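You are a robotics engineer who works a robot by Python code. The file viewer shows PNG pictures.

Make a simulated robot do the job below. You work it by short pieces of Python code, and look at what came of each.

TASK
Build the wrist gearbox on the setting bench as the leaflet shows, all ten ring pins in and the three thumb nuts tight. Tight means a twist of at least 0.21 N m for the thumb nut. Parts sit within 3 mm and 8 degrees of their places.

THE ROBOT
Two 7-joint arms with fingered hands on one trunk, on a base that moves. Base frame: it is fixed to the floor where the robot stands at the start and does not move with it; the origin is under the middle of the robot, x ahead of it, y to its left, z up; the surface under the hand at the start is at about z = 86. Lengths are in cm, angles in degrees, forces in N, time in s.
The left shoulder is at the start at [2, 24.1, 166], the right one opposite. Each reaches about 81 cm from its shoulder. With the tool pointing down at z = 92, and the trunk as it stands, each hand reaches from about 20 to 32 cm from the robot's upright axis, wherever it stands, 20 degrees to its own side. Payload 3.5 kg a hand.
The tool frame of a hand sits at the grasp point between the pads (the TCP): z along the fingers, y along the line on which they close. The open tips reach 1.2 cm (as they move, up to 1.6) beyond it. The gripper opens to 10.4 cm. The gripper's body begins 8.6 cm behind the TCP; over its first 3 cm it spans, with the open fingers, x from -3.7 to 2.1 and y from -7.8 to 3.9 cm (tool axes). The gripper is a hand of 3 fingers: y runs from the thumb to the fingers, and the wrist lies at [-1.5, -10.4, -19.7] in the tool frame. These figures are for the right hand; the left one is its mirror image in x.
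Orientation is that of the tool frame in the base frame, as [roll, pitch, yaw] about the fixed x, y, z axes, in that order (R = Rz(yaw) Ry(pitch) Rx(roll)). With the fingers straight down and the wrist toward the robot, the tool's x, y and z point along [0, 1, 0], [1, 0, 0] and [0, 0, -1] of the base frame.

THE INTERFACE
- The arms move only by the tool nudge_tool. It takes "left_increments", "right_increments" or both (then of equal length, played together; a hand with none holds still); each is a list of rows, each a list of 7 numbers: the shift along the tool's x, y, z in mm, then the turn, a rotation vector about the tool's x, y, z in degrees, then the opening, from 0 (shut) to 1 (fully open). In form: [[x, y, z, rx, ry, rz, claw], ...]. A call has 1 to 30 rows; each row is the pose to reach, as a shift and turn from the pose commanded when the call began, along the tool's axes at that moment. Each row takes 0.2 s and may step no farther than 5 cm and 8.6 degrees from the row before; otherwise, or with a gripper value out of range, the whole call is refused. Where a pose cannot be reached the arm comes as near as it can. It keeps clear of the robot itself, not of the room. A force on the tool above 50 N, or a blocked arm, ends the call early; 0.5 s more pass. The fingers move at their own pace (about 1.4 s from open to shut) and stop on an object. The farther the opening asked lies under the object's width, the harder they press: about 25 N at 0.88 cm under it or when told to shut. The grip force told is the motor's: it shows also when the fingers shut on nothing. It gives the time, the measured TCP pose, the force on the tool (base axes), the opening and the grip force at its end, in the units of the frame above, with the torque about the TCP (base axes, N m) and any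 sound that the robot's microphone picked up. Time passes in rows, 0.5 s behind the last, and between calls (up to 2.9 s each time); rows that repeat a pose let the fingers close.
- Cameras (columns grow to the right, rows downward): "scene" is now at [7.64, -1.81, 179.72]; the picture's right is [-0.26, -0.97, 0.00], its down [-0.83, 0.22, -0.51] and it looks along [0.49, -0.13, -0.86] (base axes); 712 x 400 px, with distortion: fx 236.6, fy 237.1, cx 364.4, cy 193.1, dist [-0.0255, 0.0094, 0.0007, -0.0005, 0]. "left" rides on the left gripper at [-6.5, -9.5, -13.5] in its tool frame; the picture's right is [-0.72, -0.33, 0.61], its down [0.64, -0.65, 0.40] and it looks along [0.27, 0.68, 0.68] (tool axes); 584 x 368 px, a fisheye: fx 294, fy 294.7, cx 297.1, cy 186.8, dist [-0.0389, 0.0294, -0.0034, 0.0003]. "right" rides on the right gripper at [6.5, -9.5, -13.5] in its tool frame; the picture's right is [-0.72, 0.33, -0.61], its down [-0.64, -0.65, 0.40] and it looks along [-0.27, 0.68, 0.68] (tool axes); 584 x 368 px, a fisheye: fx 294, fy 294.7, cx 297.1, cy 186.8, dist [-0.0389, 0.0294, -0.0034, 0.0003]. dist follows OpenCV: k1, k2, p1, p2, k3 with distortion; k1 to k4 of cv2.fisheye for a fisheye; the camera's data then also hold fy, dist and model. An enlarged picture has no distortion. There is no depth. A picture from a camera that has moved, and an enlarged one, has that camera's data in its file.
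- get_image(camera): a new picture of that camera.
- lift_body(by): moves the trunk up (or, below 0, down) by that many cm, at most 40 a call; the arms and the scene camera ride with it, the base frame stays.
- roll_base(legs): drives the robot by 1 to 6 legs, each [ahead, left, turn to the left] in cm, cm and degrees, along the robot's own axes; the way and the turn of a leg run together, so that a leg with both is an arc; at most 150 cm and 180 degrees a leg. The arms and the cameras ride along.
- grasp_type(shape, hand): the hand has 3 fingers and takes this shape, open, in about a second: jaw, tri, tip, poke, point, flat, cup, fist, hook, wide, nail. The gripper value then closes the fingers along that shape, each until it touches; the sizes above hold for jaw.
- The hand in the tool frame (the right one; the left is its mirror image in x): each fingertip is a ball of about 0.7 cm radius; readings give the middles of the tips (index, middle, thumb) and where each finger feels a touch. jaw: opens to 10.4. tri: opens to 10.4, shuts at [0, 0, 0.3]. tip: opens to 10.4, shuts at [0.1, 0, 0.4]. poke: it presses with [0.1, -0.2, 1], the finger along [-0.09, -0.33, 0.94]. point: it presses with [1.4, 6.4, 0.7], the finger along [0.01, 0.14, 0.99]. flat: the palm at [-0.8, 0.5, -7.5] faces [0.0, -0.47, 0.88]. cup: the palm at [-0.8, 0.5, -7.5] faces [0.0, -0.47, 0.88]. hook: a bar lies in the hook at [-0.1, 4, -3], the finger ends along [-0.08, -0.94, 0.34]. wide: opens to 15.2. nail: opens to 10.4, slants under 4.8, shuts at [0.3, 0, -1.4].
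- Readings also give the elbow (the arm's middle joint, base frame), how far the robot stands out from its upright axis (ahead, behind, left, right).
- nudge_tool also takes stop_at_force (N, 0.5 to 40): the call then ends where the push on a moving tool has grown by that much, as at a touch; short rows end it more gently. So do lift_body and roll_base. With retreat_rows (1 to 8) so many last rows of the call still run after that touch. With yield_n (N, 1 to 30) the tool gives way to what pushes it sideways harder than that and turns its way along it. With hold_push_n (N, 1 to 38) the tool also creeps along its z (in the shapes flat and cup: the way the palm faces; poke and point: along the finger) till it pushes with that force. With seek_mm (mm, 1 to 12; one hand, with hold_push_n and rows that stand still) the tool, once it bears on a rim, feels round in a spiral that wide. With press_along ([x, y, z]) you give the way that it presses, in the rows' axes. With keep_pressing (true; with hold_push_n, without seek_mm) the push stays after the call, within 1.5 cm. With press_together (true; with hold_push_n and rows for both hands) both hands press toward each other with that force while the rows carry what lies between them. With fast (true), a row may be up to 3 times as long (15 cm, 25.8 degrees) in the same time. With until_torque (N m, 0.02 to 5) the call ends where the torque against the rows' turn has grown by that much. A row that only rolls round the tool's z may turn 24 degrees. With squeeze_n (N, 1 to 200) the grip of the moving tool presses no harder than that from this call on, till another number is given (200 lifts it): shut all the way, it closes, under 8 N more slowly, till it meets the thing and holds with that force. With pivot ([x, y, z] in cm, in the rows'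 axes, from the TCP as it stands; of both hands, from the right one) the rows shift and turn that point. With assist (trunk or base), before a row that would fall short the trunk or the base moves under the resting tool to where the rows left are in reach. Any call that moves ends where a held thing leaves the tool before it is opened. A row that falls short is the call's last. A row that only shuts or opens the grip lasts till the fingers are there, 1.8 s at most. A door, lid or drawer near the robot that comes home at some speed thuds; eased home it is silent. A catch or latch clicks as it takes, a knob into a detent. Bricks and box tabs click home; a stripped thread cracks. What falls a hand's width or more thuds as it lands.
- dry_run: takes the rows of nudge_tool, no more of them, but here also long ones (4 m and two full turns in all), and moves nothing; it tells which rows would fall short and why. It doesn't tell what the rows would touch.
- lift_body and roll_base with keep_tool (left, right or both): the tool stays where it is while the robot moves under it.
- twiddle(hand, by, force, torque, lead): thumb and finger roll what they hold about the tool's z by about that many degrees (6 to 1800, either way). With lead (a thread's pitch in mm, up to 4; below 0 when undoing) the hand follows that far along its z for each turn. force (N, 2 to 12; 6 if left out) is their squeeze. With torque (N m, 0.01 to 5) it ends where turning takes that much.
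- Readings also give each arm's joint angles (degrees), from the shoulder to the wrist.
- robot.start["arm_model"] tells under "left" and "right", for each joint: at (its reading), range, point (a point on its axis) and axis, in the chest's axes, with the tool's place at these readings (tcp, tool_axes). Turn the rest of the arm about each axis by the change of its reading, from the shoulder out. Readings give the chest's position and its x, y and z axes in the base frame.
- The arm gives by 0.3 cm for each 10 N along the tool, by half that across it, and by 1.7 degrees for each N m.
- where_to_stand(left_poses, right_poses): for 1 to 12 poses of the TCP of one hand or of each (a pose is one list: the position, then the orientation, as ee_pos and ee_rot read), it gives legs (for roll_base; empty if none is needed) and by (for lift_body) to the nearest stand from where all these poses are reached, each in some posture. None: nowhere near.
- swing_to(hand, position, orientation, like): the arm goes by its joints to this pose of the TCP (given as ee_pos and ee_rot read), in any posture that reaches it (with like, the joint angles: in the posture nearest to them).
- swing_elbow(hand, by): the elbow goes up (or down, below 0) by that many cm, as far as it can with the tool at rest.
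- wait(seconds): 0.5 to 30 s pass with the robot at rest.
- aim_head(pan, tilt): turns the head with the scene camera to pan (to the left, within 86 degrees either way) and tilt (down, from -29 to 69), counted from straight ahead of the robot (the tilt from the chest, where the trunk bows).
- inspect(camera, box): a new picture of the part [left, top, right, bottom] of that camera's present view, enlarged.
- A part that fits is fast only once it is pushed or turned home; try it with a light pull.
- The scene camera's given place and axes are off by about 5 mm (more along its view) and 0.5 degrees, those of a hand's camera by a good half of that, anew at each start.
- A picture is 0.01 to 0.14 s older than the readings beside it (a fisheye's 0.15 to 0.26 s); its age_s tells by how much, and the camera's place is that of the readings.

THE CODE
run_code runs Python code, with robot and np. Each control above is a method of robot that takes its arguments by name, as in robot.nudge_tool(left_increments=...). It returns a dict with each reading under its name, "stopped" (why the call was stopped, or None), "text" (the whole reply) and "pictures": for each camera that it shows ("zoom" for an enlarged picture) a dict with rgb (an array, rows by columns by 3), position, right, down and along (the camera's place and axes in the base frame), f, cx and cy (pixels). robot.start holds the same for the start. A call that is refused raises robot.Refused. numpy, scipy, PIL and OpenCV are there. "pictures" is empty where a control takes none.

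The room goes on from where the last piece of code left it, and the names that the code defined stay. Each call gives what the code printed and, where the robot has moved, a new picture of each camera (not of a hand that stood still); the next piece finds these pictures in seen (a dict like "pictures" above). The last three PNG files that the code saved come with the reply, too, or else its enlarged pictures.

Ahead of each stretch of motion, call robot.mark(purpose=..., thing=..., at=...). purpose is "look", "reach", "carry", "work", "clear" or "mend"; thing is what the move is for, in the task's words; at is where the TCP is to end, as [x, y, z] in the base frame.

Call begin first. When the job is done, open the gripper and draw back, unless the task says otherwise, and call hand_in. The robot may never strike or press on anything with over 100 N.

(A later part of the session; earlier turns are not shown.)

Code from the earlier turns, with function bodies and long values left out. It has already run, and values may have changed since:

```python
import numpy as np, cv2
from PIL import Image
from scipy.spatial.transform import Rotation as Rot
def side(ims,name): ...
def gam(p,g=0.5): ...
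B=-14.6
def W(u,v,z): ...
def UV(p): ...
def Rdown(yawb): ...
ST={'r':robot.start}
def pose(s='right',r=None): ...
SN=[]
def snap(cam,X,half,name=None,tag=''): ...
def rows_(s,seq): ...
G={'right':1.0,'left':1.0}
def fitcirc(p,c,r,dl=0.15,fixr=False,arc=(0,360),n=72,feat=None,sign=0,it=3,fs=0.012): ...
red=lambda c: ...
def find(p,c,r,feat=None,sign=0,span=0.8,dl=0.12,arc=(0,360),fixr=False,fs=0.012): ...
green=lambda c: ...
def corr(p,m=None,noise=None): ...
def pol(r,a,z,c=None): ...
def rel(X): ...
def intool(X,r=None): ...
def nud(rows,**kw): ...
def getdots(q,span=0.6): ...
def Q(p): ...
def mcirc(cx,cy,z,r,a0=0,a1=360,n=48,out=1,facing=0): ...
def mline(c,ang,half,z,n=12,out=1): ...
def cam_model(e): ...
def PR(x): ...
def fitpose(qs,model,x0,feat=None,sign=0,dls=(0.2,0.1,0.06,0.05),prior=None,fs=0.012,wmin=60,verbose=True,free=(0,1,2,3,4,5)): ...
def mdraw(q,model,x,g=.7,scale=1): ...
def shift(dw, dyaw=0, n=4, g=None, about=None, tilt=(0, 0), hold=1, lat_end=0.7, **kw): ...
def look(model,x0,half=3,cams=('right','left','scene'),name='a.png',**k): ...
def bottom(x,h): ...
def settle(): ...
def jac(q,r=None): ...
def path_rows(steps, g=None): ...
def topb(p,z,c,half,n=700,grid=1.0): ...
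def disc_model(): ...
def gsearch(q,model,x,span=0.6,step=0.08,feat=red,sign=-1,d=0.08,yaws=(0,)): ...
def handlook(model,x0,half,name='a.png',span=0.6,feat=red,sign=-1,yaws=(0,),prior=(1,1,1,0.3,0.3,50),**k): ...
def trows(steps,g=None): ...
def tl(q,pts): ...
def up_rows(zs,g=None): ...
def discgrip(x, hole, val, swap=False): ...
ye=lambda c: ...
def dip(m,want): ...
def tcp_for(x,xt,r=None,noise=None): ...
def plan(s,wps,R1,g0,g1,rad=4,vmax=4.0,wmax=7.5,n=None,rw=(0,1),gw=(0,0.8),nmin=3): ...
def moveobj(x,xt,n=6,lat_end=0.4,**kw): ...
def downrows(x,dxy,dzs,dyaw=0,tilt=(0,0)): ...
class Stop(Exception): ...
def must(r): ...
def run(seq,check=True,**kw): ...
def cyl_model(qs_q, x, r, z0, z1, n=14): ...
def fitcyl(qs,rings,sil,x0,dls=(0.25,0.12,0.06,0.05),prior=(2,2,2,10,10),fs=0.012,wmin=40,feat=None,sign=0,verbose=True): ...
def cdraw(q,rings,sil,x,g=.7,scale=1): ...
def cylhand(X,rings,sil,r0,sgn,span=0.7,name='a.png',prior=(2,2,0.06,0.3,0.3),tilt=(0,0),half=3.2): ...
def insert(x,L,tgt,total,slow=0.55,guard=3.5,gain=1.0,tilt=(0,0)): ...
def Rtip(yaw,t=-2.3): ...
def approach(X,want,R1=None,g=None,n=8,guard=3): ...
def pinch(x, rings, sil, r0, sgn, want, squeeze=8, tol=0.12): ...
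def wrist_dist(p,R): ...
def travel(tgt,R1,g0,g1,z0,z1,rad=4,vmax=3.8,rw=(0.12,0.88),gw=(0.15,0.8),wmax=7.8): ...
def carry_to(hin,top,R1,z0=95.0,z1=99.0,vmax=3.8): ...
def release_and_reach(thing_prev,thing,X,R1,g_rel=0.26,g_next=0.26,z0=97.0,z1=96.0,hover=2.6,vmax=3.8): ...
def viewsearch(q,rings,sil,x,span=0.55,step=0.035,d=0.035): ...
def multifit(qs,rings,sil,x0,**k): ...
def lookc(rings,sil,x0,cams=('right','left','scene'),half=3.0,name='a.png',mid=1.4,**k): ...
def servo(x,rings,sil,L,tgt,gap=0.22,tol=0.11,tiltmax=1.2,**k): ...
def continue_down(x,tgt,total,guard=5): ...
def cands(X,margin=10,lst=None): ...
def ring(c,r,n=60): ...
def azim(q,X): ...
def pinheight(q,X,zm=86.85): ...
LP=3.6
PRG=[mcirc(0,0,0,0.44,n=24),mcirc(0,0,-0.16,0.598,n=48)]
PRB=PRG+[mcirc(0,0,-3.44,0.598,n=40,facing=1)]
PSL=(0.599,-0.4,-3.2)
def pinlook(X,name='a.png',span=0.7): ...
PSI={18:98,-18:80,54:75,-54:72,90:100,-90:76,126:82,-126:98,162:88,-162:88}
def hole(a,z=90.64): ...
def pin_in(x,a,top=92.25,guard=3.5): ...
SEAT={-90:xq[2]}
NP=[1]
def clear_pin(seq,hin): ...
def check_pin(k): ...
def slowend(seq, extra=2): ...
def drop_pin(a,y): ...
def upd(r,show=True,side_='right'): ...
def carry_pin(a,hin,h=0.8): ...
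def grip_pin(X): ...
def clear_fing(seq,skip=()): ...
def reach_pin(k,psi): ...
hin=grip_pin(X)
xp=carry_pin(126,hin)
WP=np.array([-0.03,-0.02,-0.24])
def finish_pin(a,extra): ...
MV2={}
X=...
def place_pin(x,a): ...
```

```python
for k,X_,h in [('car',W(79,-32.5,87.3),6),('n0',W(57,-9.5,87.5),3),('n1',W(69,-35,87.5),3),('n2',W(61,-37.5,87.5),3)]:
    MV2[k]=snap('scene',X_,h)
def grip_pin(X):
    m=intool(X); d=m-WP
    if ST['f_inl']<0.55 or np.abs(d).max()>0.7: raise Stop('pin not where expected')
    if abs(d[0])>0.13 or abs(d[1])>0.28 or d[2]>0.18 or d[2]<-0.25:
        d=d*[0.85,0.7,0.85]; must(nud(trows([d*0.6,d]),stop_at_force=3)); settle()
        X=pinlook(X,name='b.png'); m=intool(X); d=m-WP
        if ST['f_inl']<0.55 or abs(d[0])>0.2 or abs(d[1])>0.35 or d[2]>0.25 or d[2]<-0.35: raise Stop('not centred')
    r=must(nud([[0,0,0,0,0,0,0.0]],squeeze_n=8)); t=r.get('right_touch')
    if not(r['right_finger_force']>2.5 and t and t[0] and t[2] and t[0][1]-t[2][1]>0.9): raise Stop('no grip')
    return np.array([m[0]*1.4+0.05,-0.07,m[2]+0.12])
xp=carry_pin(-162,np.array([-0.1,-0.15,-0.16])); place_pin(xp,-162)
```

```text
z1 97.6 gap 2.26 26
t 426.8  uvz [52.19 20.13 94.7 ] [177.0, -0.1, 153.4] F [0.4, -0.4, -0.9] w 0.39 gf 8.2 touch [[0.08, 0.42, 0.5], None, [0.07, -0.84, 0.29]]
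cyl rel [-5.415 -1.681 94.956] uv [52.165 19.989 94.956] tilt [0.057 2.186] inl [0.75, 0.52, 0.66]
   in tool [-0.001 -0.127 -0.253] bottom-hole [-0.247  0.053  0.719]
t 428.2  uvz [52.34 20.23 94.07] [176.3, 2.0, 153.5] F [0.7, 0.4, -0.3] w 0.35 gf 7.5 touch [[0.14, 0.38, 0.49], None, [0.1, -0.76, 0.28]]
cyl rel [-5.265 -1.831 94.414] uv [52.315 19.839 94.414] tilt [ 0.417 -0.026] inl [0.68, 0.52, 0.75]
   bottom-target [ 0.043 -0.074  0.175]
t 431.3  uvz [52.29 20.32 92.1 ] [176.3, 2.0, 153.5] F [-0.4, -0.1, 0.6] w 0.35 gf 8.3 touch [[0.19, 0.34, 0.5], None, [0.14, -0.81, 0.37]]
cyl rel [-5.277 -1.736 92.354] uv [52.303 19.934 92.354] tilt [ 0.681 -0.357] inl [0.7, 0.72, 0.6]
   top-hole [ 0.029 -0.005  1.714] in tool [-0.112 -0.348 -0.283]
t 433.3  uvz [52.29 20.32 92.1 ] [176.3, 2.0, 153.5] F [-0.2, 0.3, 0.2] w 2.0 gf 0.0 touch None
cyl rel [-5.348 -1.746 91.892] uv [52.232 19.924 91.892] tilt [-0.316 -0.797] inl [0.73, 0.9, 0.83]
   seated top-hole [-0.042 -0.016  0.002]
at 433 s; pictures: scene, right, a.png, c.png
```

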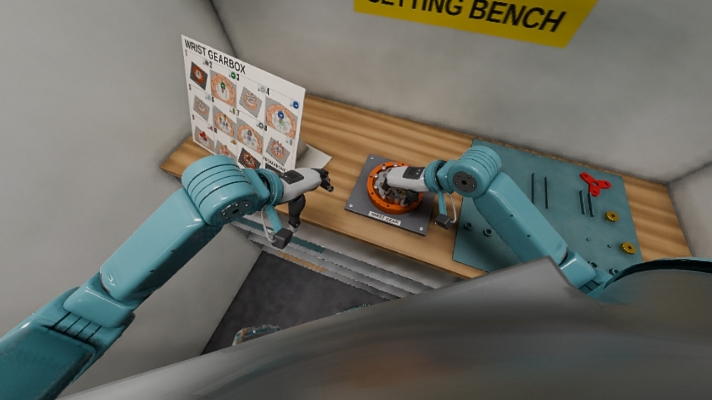

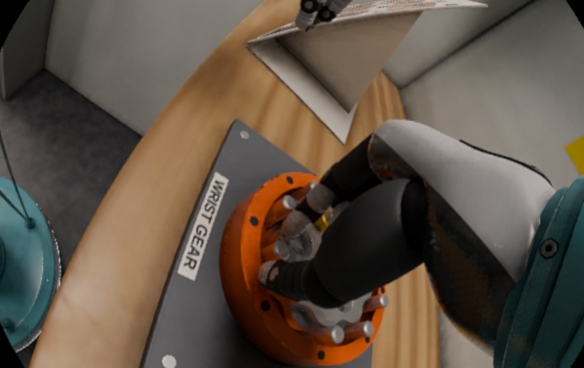

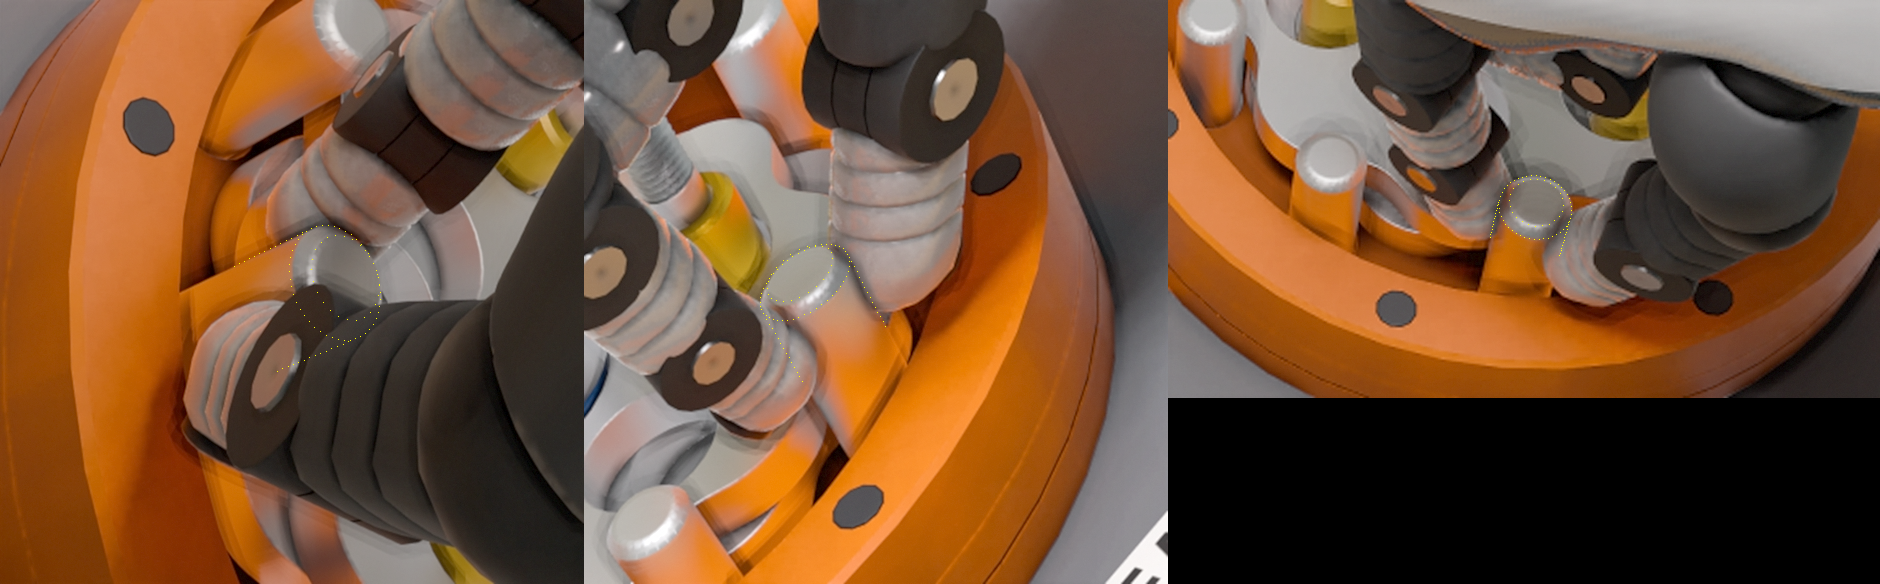

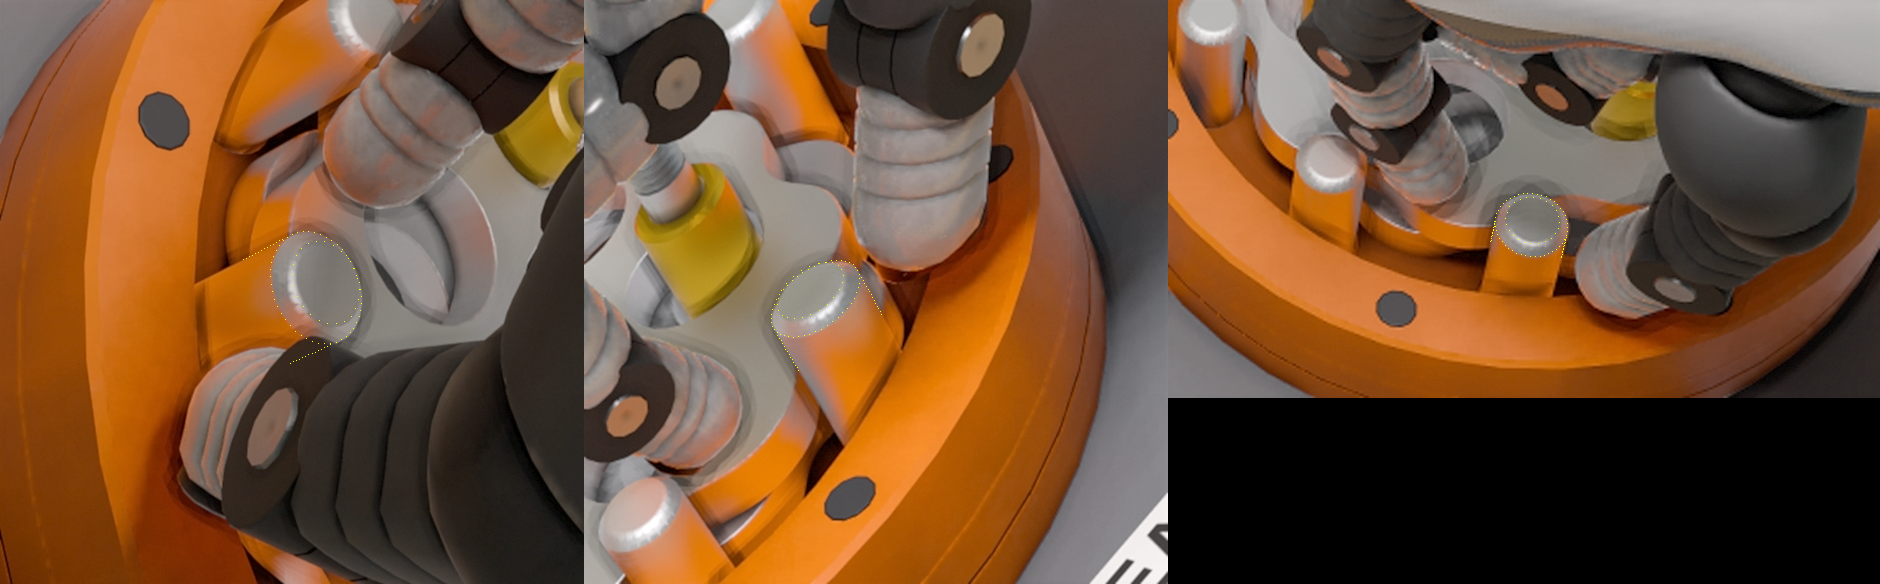

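```python
BIAS=W(0.14,0.1,0.05)
X=reach_pin('p9',85); hin=grip_pin(X); xp=carry_pin(-126,hin); place_pin(xp,-126)
```

```text
head camera: p9 off [-0.43  0.13] inl 0.61
z0 96.5 gap 1.15 all 1.15 19
t 437.6  uvz [ 47.69 -18.57  90.35] [177.9, 0.1, 160.1] F [-0.2, 0.2, -0.1] w 2.41 gf 0.0 touch None
  pin uv [ 47.774 -18.431  90.435] mono z 90.61 inl 0.8 in tool [-0.08   0.15  -0.069]
t 439.6  uvz [ 47.68 -18.57  90.34] [177.9, 0.1, 160.1] F [-0.2, 0.4, -0.6] w 0.6 gf 8.1 touch [[0.11, 0.56, 0.4], None, [-0.05, -0.53, 0.28]]
z1 97.6 gap 1.54 17
t 443.6  uvz [54.15 17.22 94.92] [176.7, 0.0, 173.6] F [-0.5, 0.2, -0.1] w 0.55 gf 7.9 touch [[0.06, 0.64, 0.41], None, [0.03, -0.59, 0.32]]
cyl rel [-3.446 -4.479 95.01 ] uv [54.137 17.192 95.01 ] tilt [1.171 1.471] inl [0.7, 0.59, 0.72]
   in tool [-0.005 -0.013 -0.111] bottom-hole [-0.267  0.125  0.772]
t 444.9  uvz [54.23 17.3  94.28] [178.0, 1.3, 173.5] F [-0.1, 0.4, -0.5] w 0.55 gf 7.6 touch [[0.06, 0.63, 0.38], None, [0.12, -0.56, 0.28]]
cyl rel [-3.337 -4.515 94.482] uv [54.246 17.157 94.482] tilt [0.213 0.064] inl [0.67, 0.5, 0.66]
   bottom-target [-0.069  0.029  0.242]
t 448.2  uvz [54.48 17.18 91.89] [178.0, 1.3, 173.5] F [-0.3, 1.0, -0.2] w 0.55 gf 8.4 touch [[0.11, 0.66, 0.37], None, [0.2, -0.56, 0.35]]
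cyl rel [-3.187 -4.517 92.152] uv [54.396 17.155 92.152] tilt [0.403 0.999] inl [0.61, 0.6, 0.52]
   top-hole [0.084 0.014 1.512] in tool [ 0.09  -0.002 -0.264]
t 450.4  uvz [54.49 17.18 91.91] [178.0, 1.3, 173.5] F [-0.1, -0.7, 0.1] w 1.84 gf 0.2 touch None
cyl rel [-3.295 -4.556 91.898] uv [54.288 17.115 91.898] tilt [0.146 0.069] inl [0.76, 0.76, 0.77]
   seated top-hole [-0.023 -0.026  0.008]
at 450 s; pictures: scene, right, b.png, a.png, c.png
```

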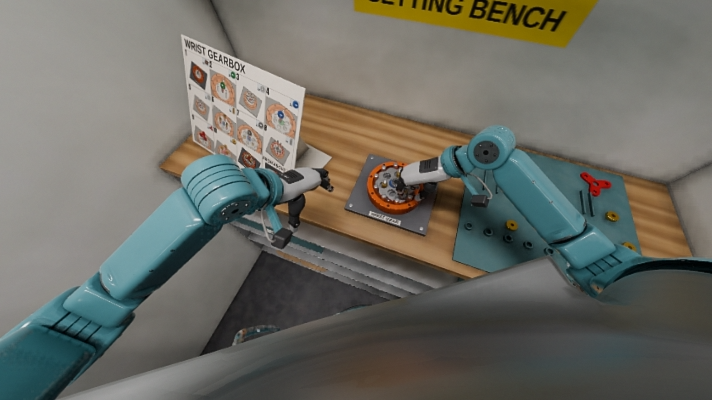

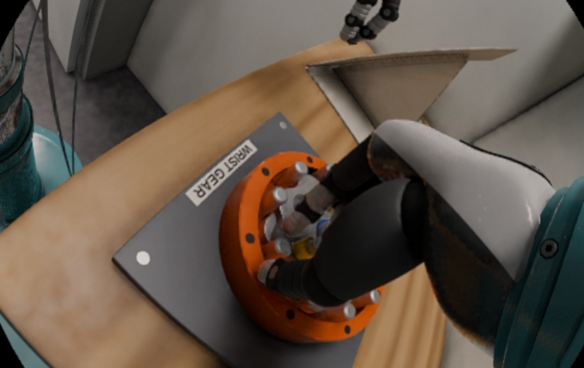

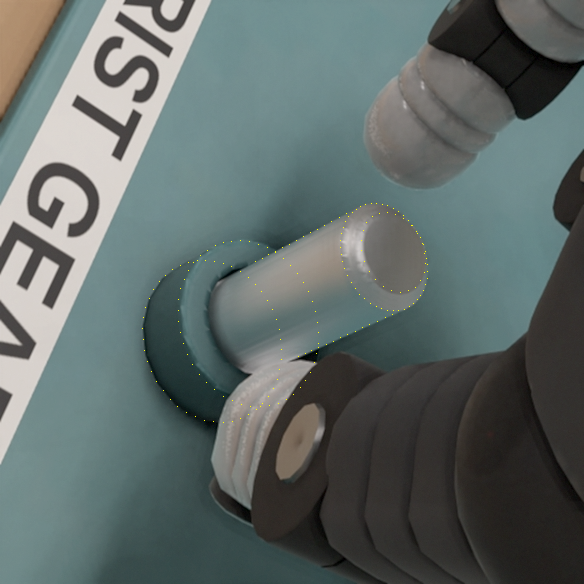

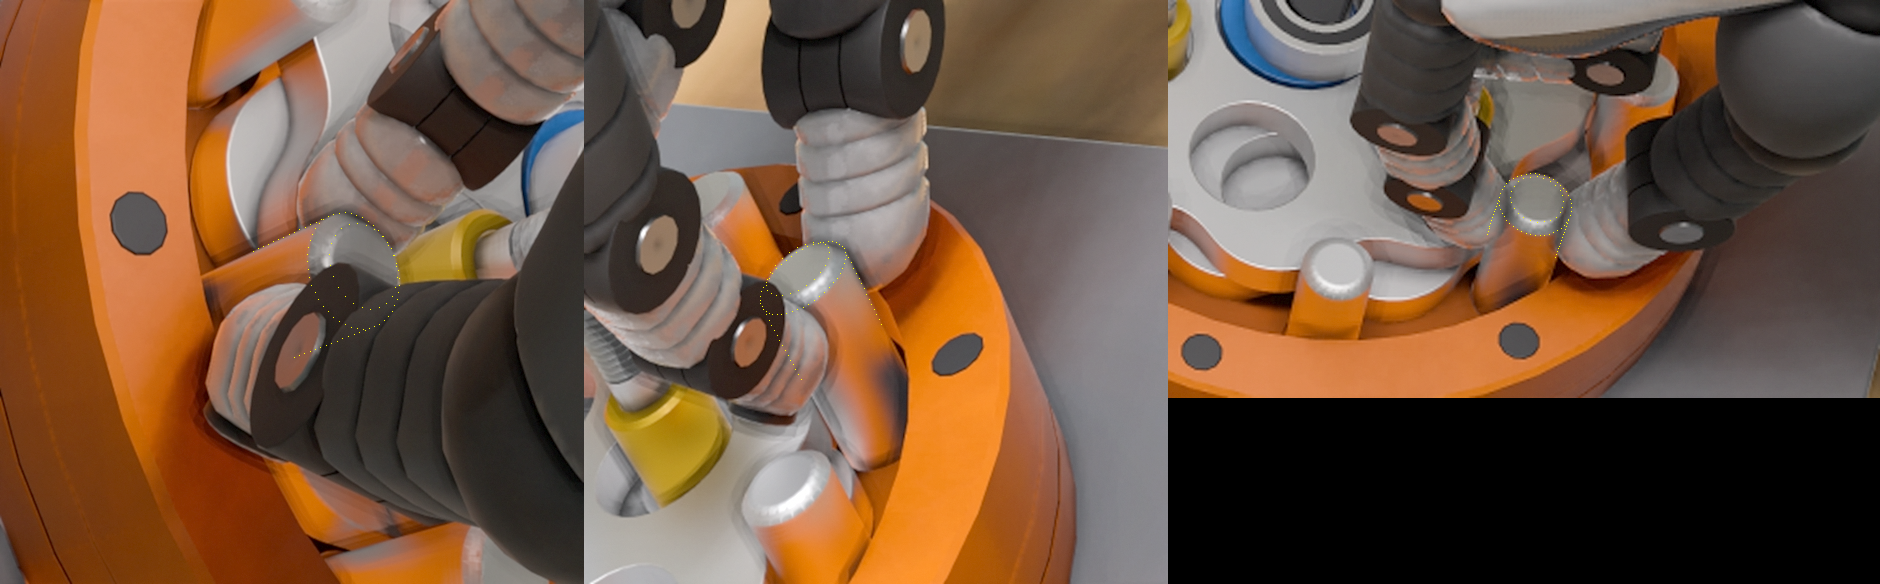

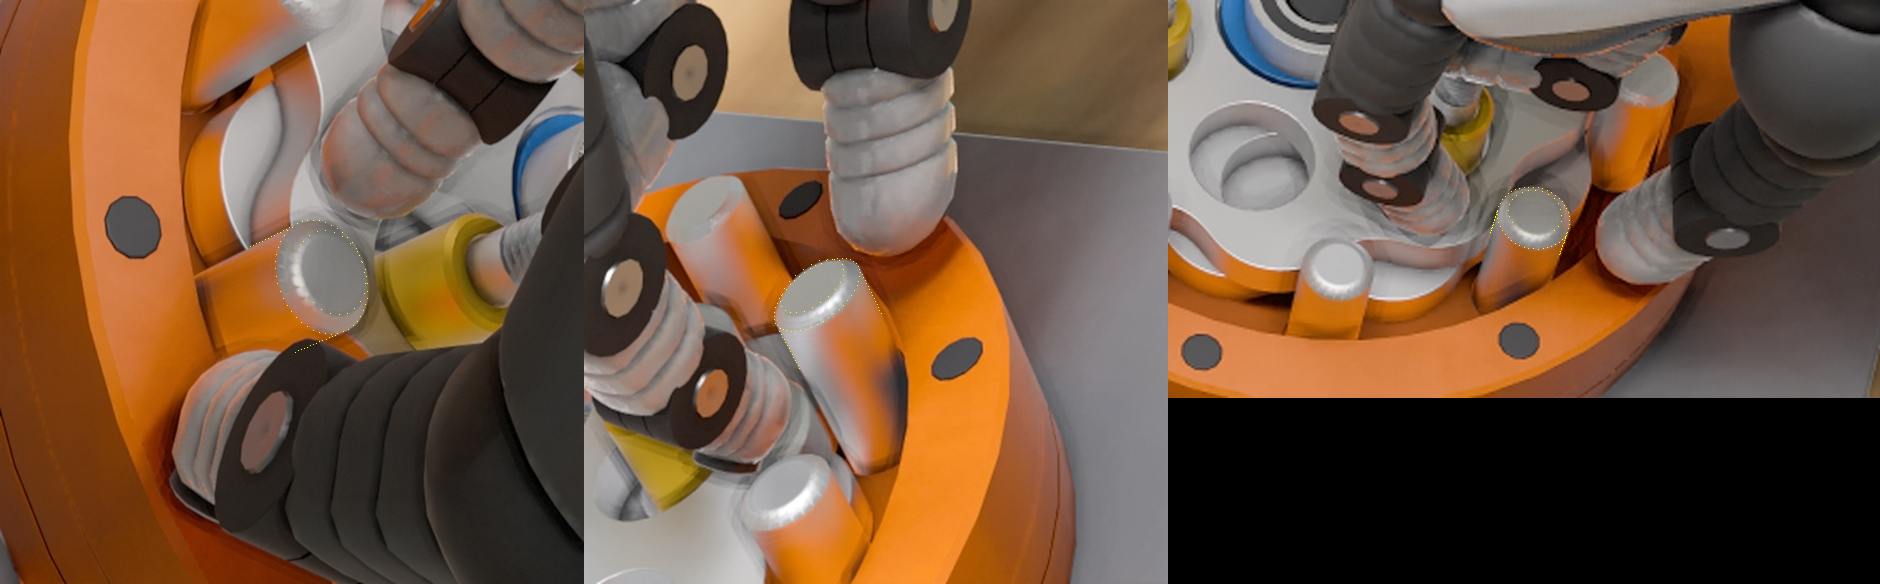

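```python
print({a:round(z,2) for a,z in SEAT.items()})
cs=corr(snap('scene',W(79.3,-32.5,87.3),6)); c2=corr(MV2['car'])
side([topb(gam(cs,.8),87.45,W(79,-32.5,0),7,n=850),Image.fromarray(gam(cs,.7)['rgb']).resize((1068,597))],'a.png')
for c in cands(W(79,-32.5,87.3))[:14]: print(c)
```

```text
{-90: np.float64(91.89), 18: np.float64(91.92), -18: np.float64(91.9), -54: np.float64(91.9), 54: np.float64(91.9), 90: np.float64(91.91), 126: np.float64(91.88), 162: np.float64(91.89), -162: np.float64(91.89), -126: np.float64(91.9)}
(np.float64(41.20274568320977), 153, 'right', 126.3, array([ 83.8, -10.5, 102.9]))
(np.float64(32.88412700705256), 588, 'scene', 421.0, array([ 22.4,  17.5, 143.2]))
(np.float64(32.82954103702204), 581, 'scene', 411.8, array([ 22.4,  17.6, 143.1]))
(np.float64(32.82954103702204), 642, 'scene', 450.4, array([ 22.4,  17.6, 143.1]))
(np.float64(32.80640732376194), 312, 'scene', 237.3, array([ 22.4,  17.5, 143.2]))
(np.float64(11.490432535608821), 47, 'right', 23.7, array([ 40.1, -27. , 102.1]))
(np.float64(8.334578117436523), 9, 'right', 11.4, array([ 37. , -31.1, 108.5]))
at 450 s; pictures: a.png
```

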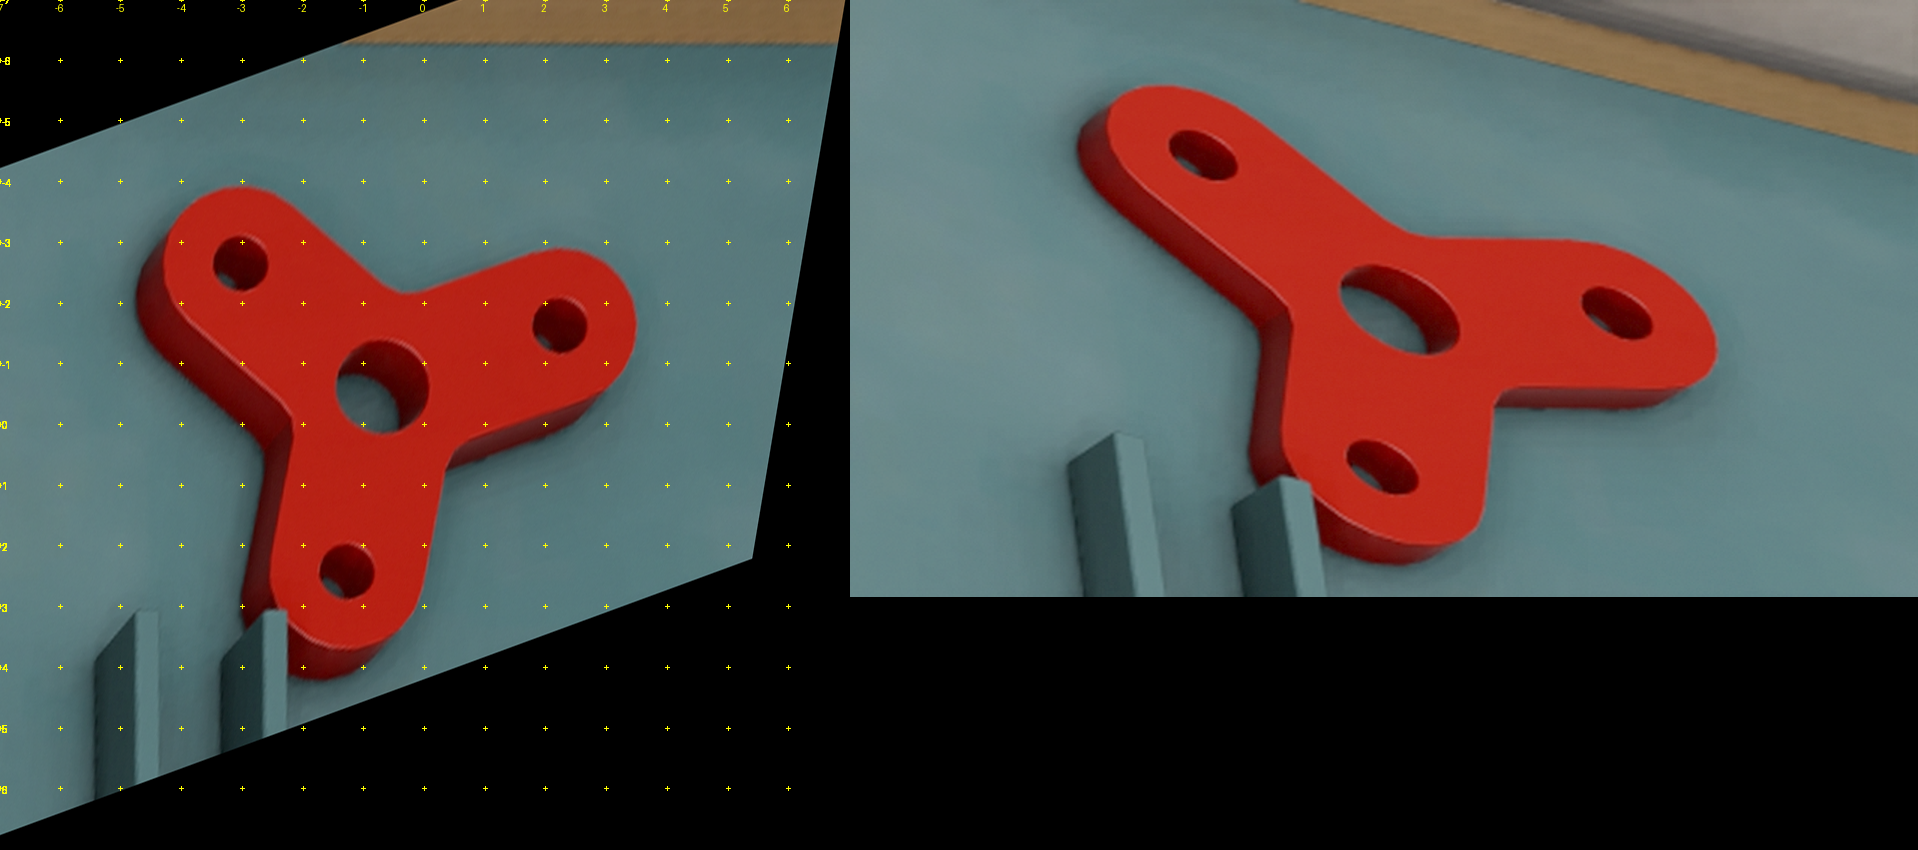

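```python
def carrier_model(rh=0.45,rc=0.76,hw=1.25,th=0.55,bottom_=False):
    M=[mcirc(0,0,0,rc,out=-1,n=36)]
    for a in (0,120,240):
        c,s=np.cos(np.radians(a)),np.sin(np.radians(a))
        M.append(mcirc(3.1*c,3.1*s,0,rh,out=-1,n=24)); M.append(mcirc(3.1*c,3.1*s,0,hw,a-90,a+90,n=24))
        for sg in (1,-1): M.append(mline((2.05*c-sg*hw*s,2.05*s+sg*hw*c),a+sg*90,0.95,0,n=10))
    return M
MC=carrier_model()
xc=fitpose([cs],MC,np.r_[W(79.62,-31.82,87.42),0,0,B-71],feat=red,sign=-1,prior=(1,1,0.02,0.1,0.1,10),dls=(0.2,0.1,0.06,0.05)); print(UV(xc[:3]),xc[5]-B)
for a in (0,120,240):
    c=xc[:3]+PR(xc)@(3.1*np.array([np.cos(np.radians(a)),np.sin(np.radians(a)),0]))
    f=find(cs,c,0.45,red,1,0.1,dl=0.08); f2=find(cs,c,1.25,red,-1,0.1,dl=0.08,arc=(xc[5]+a-85,xc[5]+a+85)); print('hole R %.3f r %.3f inl %.2f | end r %.3f'%(np.linalg.norm((f['c']-xc[:3])[:2]),f['r'],f['inl'],f2['r']))
f=find(cs,xc[:3],0.76,red,1,0.1,dl=0.08); print('centre r',f['r'])
c=xc[:3]+PR(xc)@(3.1*np.array([np.cos(np.radians(120)),np.sin(np.radians(120)),0]))
for th in (0.45,0.5,0.55,0.6):
    f=fitcirc(cs,c-[0,0,th],1.25,dl=0.12,fixr=True,arc=(B+55,B+139),feat=green,sign=1); print(th,np.round(UV(f['c']-c),3),f['inl'])
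mdraw(cs,MC,xc,scale=2).save('a.png')
def Rlean(psi,l): return Rdown(psi)@Rot.from_rotvec(np.radians([0,l,0])).as_matrix()
aB=xc[5]-B; PG=xc[:3]+1.45*W(np.cos(np.radians(aB)),np.sin(np.radians(aB)),0); PG[2]=86.15
for l in (0,-3,-5,-8):
    R1=Rlean(aB+90,l); seq=[(pose()[0]+[0,0,6],pose()[1],0.3),(W(68,-8,97),Rdown(55),0.3),(PG+[0,0,6],R1,0.35),(PG-[0,0,0.2],R1,0.35)]
    print(l,round(wrist_dist(PG,R1),1),robot.dry_run(right_increments=rows_('right',seq))['text'][:300])
```

```text
pose rel [ 21.689 -53.226  87.752] tilt(u,v axes) [ 0.011 -0.016] yaw -70.95 inl [0.81]
[ 79.315 -31.532  87.752] -70.89436660303029
hole R 3.074 r 0.441 inl 0.99 | end r 1.275
hole R 3.080 r 0.441 inl 1.00 | end r 1.279
hole R 3.078 r 0.441 inl 1.00 | end r 1.270
centre r 0.7555426034751611
0.45 [-0.107  0.084 -0.45 ] 1.0
0.5 [-0.054  0.044 -0.5  ] 1.0
0.55 [-0.002  0.003 -0.55 ] 1.0
0.6 [ 0.051 -0.037 -0.6  ] 1.0
0 58.1 every row is in reach
right fingertips at the last pose, as now bent (base frame): [[70.6, -51.8, 85.7], [68.4, -52.9, 91.1], [66.9, -52.0, 85.7]]
-3 57.3 every row is in reach
right fingertips at the last pose, as now bent (base frame): [[70.6, -51.8, 85.7], [68.4, -52.6, 91.1], [66.9, -52.0, 85.7]]
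-5 56.7 every row is in reach
right fingertips at the last pose, as now bent (base frame): [[70.6, -51.8, 85.7], [68.3, -52.4, 91.1], [66.9, -52.0, 85.7]]
-8 56.0 every row is in reach
right fingertips at the last pose, as now bent (base frame): [[70.6, -51.9, 85.7], [68.3, -52.2, 91.1], [66.9, -52.0, 85.7]]
at 450 s; pictures: scene, a.png
```

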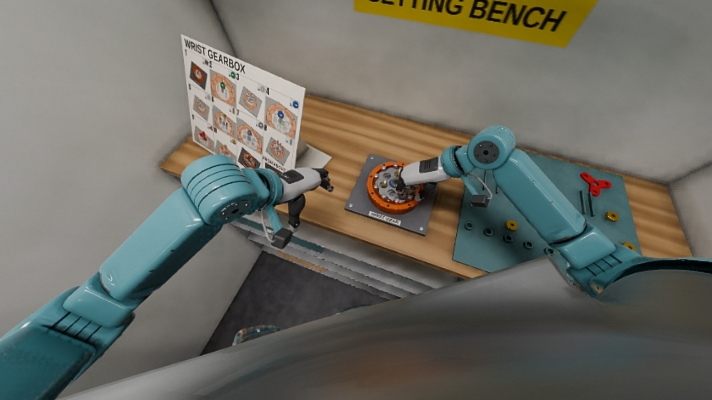

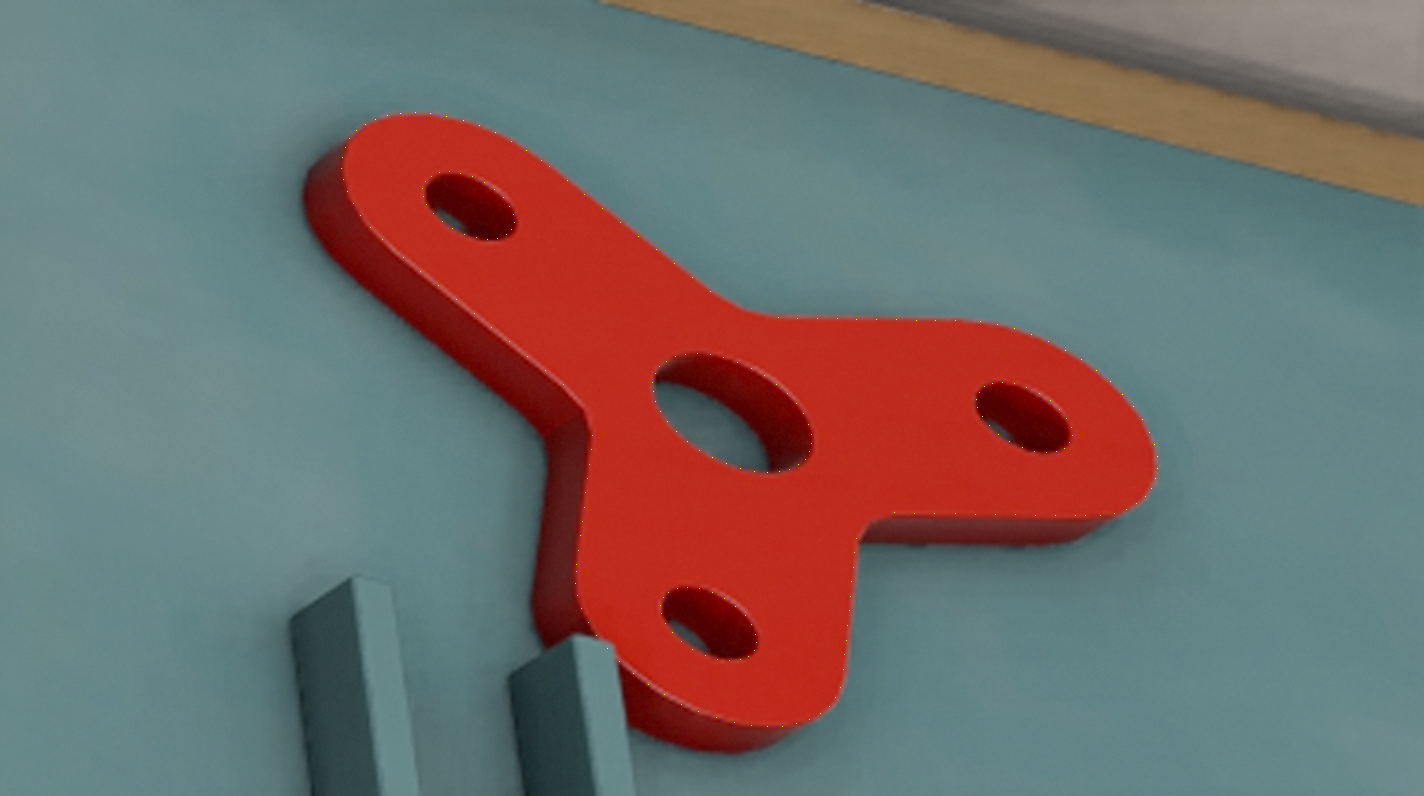

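```python
MC=carrier_model(0.444,0.76,1.283)
xc=fitpose([cs],MC,np.r_[W(79.67,-31.84,87.40),0,0,B-70.9],feat=red,sign=-1,prior=(1,1,0.003,0.1,0.1,10),dls=(0.1,0.06,0.05)); print(UV(xc[:3]),xc[5]-B)
LEAN=-4; SG=1.5
def car_grip(x):
    R1=Rlean(x[5]-B+90,LEAN); c=x[:3]+PR(x)@[SG,0,-0.55]      # point on the mat between the nails
    return c-R1@[0.17,-0.07,-0.7],R1
PG,RG=car_grip(xc); print(UV(PG))
robot.mark(purpose='reach',thing='red carrier',at=list(PG))
seq=travel(PG+[0,0,4.2],RG,G['right'],0.5,97.3,95.5,rad=3,vmax=3.6,rw=(0.12,0.9),gw=(0.3,0.9)); print(len(seq),clear_fing(seq,skip=(-126,)))
must(run(seq))
upd(robot.grasp_type(shape='nail',hand='right')); G['right']=1.0
settle()
xc1=handlook(MC,xc,5.5,span=0.5,prior=(1,1,0.05,0.3,0.3,5))
```

```text
pose rel [ 22.049 -53.538  87.4  ] tilt(u,v axes) [ 0.087 -0.009] yaw -70.91 inl [1.0]
[ 79.676 -31.844  87.4  ] -70.85875479347042
[ 80.305 -33.444  86.161]
25 0.8547804772292462
t 455.8  uvz [ 80.25 -33.45  90.57] [179.8, 4.1, 94.6] F [-0.3, 0.0, -1.2] w 4.87 gf 0.2 touch None
t 456.7  uvz [ 80.24 -33.44  90.58] [179.8, 4.1, 94.6] F [0.7, 0.2, 0.2] w 9.39 gf 0.0 touch None
pose rel [ 22.049 -53.321  87.637] tilt(u,v axes) [0.007 0.247] yaw -70.87 inl [0.98]
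  uv [ 79.675 -31.627  87.637] in tool [2.107 0.053 2.8  ]
at 459 s; pictures: scene, right, a.png
```

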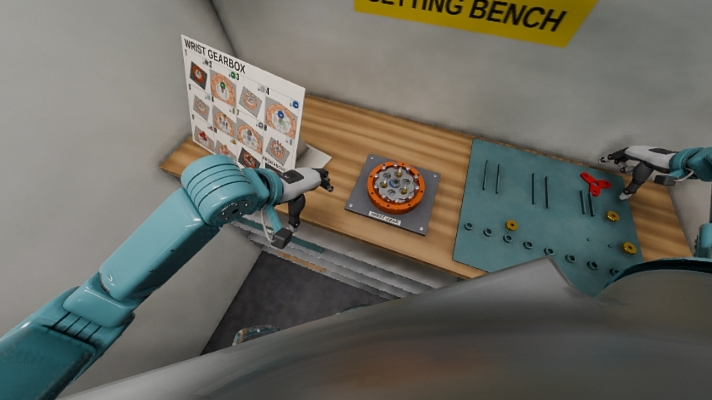

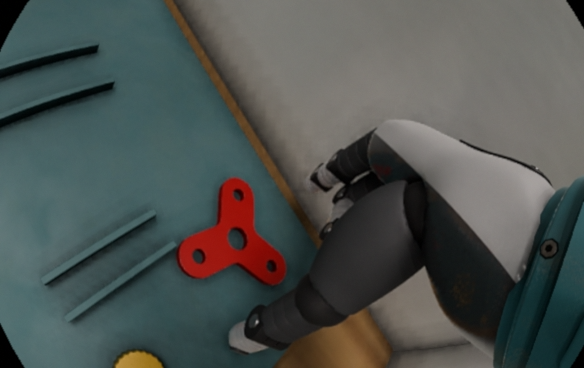

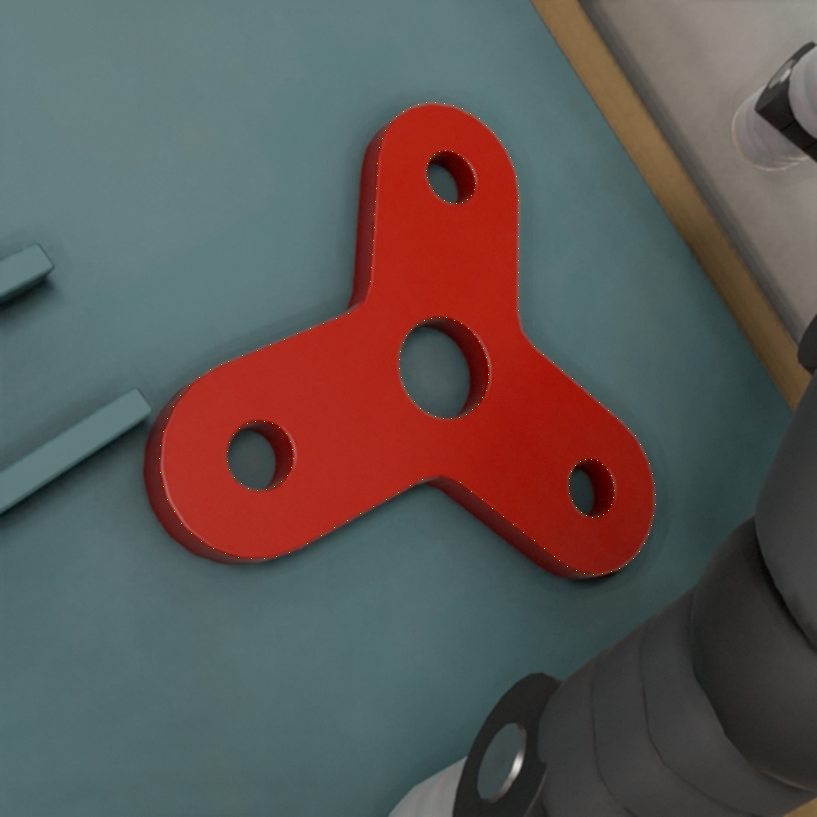

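```python
def unbias(x,zknown,q=None,w=0.5):
    q=corr(SN[-1]) if q is None else q; v=x[:3]-q['position']; z=w*zknown+(1-w)*(x[2]-0.26); y=x.copy(); y[:3]=q['position']+v*(z-q['position'][2])/v[2]; return y
xc1u=unbias(xc1,87.40); xc1u[3:5]=0; PG,RG=car_grip(xc1u); print(UV(xc1u[:3]),UV(PG))
p0,R0_=pose(); tg=PG+[0,0,0.8]; seq=[]
for i,fz in enumerate([0.01,0.04,0.1,0.18,0.3,0.45,0.62,0.78,0.9,0.97,1.0]):
    fl=min(1,(i+1)/5); seq.append((np.r_[p0[:2]+(tg-p0)[:2]*fl,p0[2]+(tg-p0)[2]*fz],RG,max(0.355,1-0.2*(i+1))))
must(run(seq,stop_at_force=3)); settle()
xc2=handlook(MC,xc1,5.0,span=0.4,prior=(1,1,0.2,0.3,0.3,5)); xc2u=unbias(xc2,87.40); xc2u[3:5]=0
PG,RG=car_grip(xc2u); print('to go in tool',intool(PG),np.degrees(Rot.from_matrix(pose()[1].T@RG).as_rotvec()),ST['r']['right_joint angles'])
```

```text
[ 79.839 -31.661  87.388] [ 80.47  -33.261  86.152]
t 463.7  uvz [ 80.43 -33.25  86.76] [-179.6, 4.1, 94.6] F [0.4, 0.0, -1.0] w 3.68 gf 0.1 touch None
pose rel [ 22.129 -53.379  87.601] tilt(u,v axes) [0.015 0.279] yaw -70.91 inl [0.95]
  uv [ 79.755 -31.684  87.601] in tool [ 1.636 -0.127 -0.949]
to go in tool [-0.079  0.121  0.643] [-0.396  0.1    0.057] [10.4, 55.2, 34.3, 31.5, 67.6, -53.3, -60.2]
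at 464 s; pictures: scene, right, a.png
```

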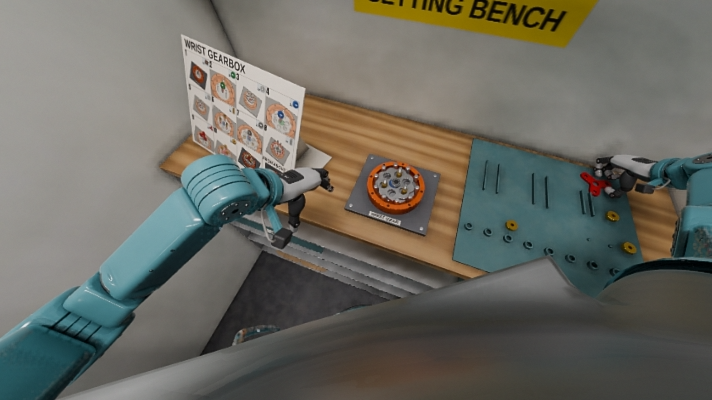

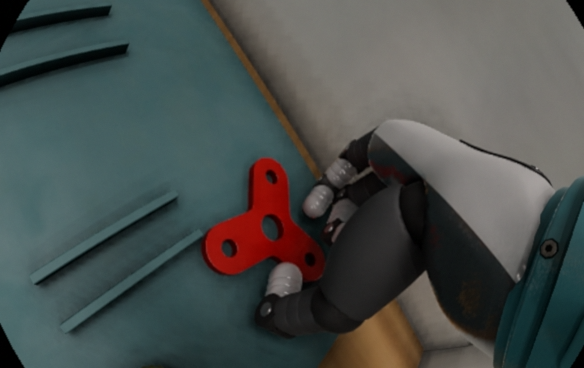

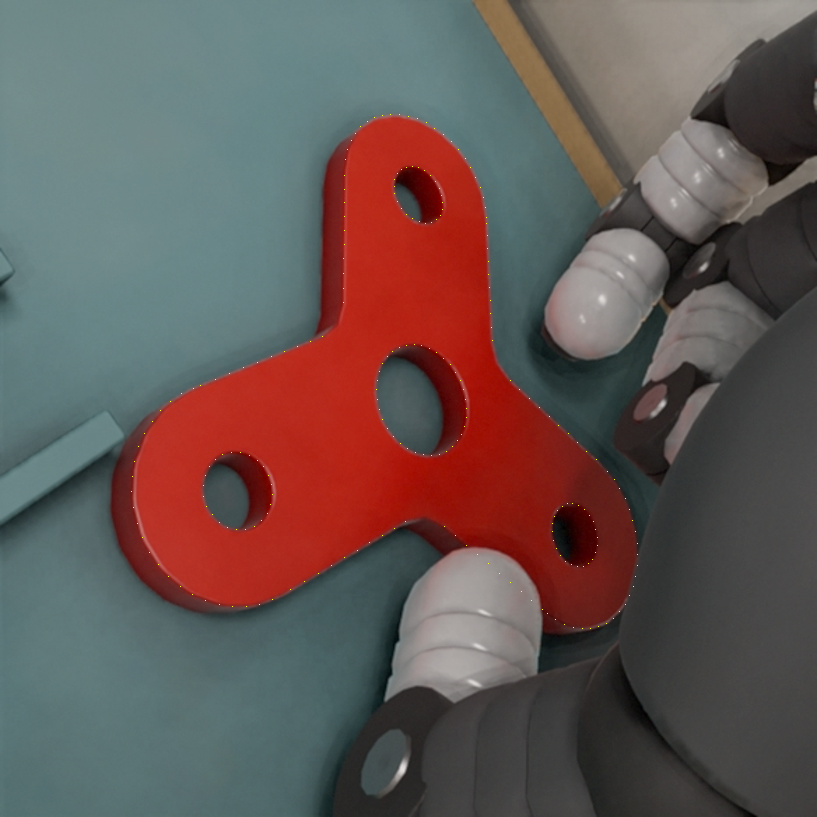

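```python
r=must(nud([[-0.4,0.6,2.5,0,0,0,0.355],[-0.6,1.0,5.0,0,0,0,0.355],[-0.6,1.0,6.0,0,0,0,0.355]],hold_push_n=3))
xc3=handlook(MC,xc2,5.0,span=0.4,prior=(1,1,0.2,0.3,0.3,5),name='b.png'); xc3u=unbias(xc3,87.40,w=0); xc3u[3:5]=0
d=intool(car_grip(xc3u)[0]); print('to go in tool',d)
if abs(d[0])>0.3 or abs(d[1])>0.35 or d[2]>0.12: raise Stop('check')
r=must(nud([[0,0,0,0,0,0,0]]*2,hold_push_n=3,squeeze_n=10))
if not r['right_width']>1.6: raise Stop('no grip')
robot.mark(purpose='carry',thing='red carrier',at=list(pol(1.65,0,91.0)))
r=must(nud(up_rows([0.25,0.7,1.3,1.8]))); settle()
xc4=handlook(MC,np.r_[xc3[:3]+[0,0,1.6],xc3[3:]],5.0,span=0.4,prior=(1,1,0.5,10,10,5)); print(ST['r']['right_touch'])
```

```text
t 465.1  uvz [ 80.59 -33.43  86.01] [-179.9, 4.1, 94.6] F [-0.4, 0.4, 3.1] w 3.7 gf 0.1 touch [[0.4, 2.11, -0.71], None, None]
pose rel [ 22.165 -53.455  87.404] tilt(u,v axes) [-0.021  0.104] yaw -71.04 inl [0.92]
  uv [ 79.791 -31.761  87.404] in tool [ 1.73  -0.208 -1.522]
to go in tool [-0.001  0.059  0.102]
t 466.0  uvz [ 80.65 -33.39  86.15] [-179.9, 4.2, 94.7] F [1.2, 0.3, 4.8] w 2.4 gf 1.8 touch [[0.51, 1.3, -0.84], None, [0.25, -1.38, -1.24]]
t 467.3  uvz [ 80.54 -33.38  87.76] [-179.5, 4.1, 94.7] F [-0.7, 0.0, -0.9] w 1.98 gf 10.2 touch [[-0.09, 1.28, -0.83], None, [-0.13, -1.43, -0.68]]
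pose rel [ 22.259 -53.355  88.174] tilt(u,v axes) [-2.151 -7.834] yaw -70.10 inl [0.28]
  uv [ 79.885 -31.66   88.174] in tool [ 1.805 -0.088 -0.534]
[[-0.08, 1.23, -0.78], None, [-0.02, -1.36, -0.64]]
at 468 s; pictures: scene, right, b.png, a.png
```

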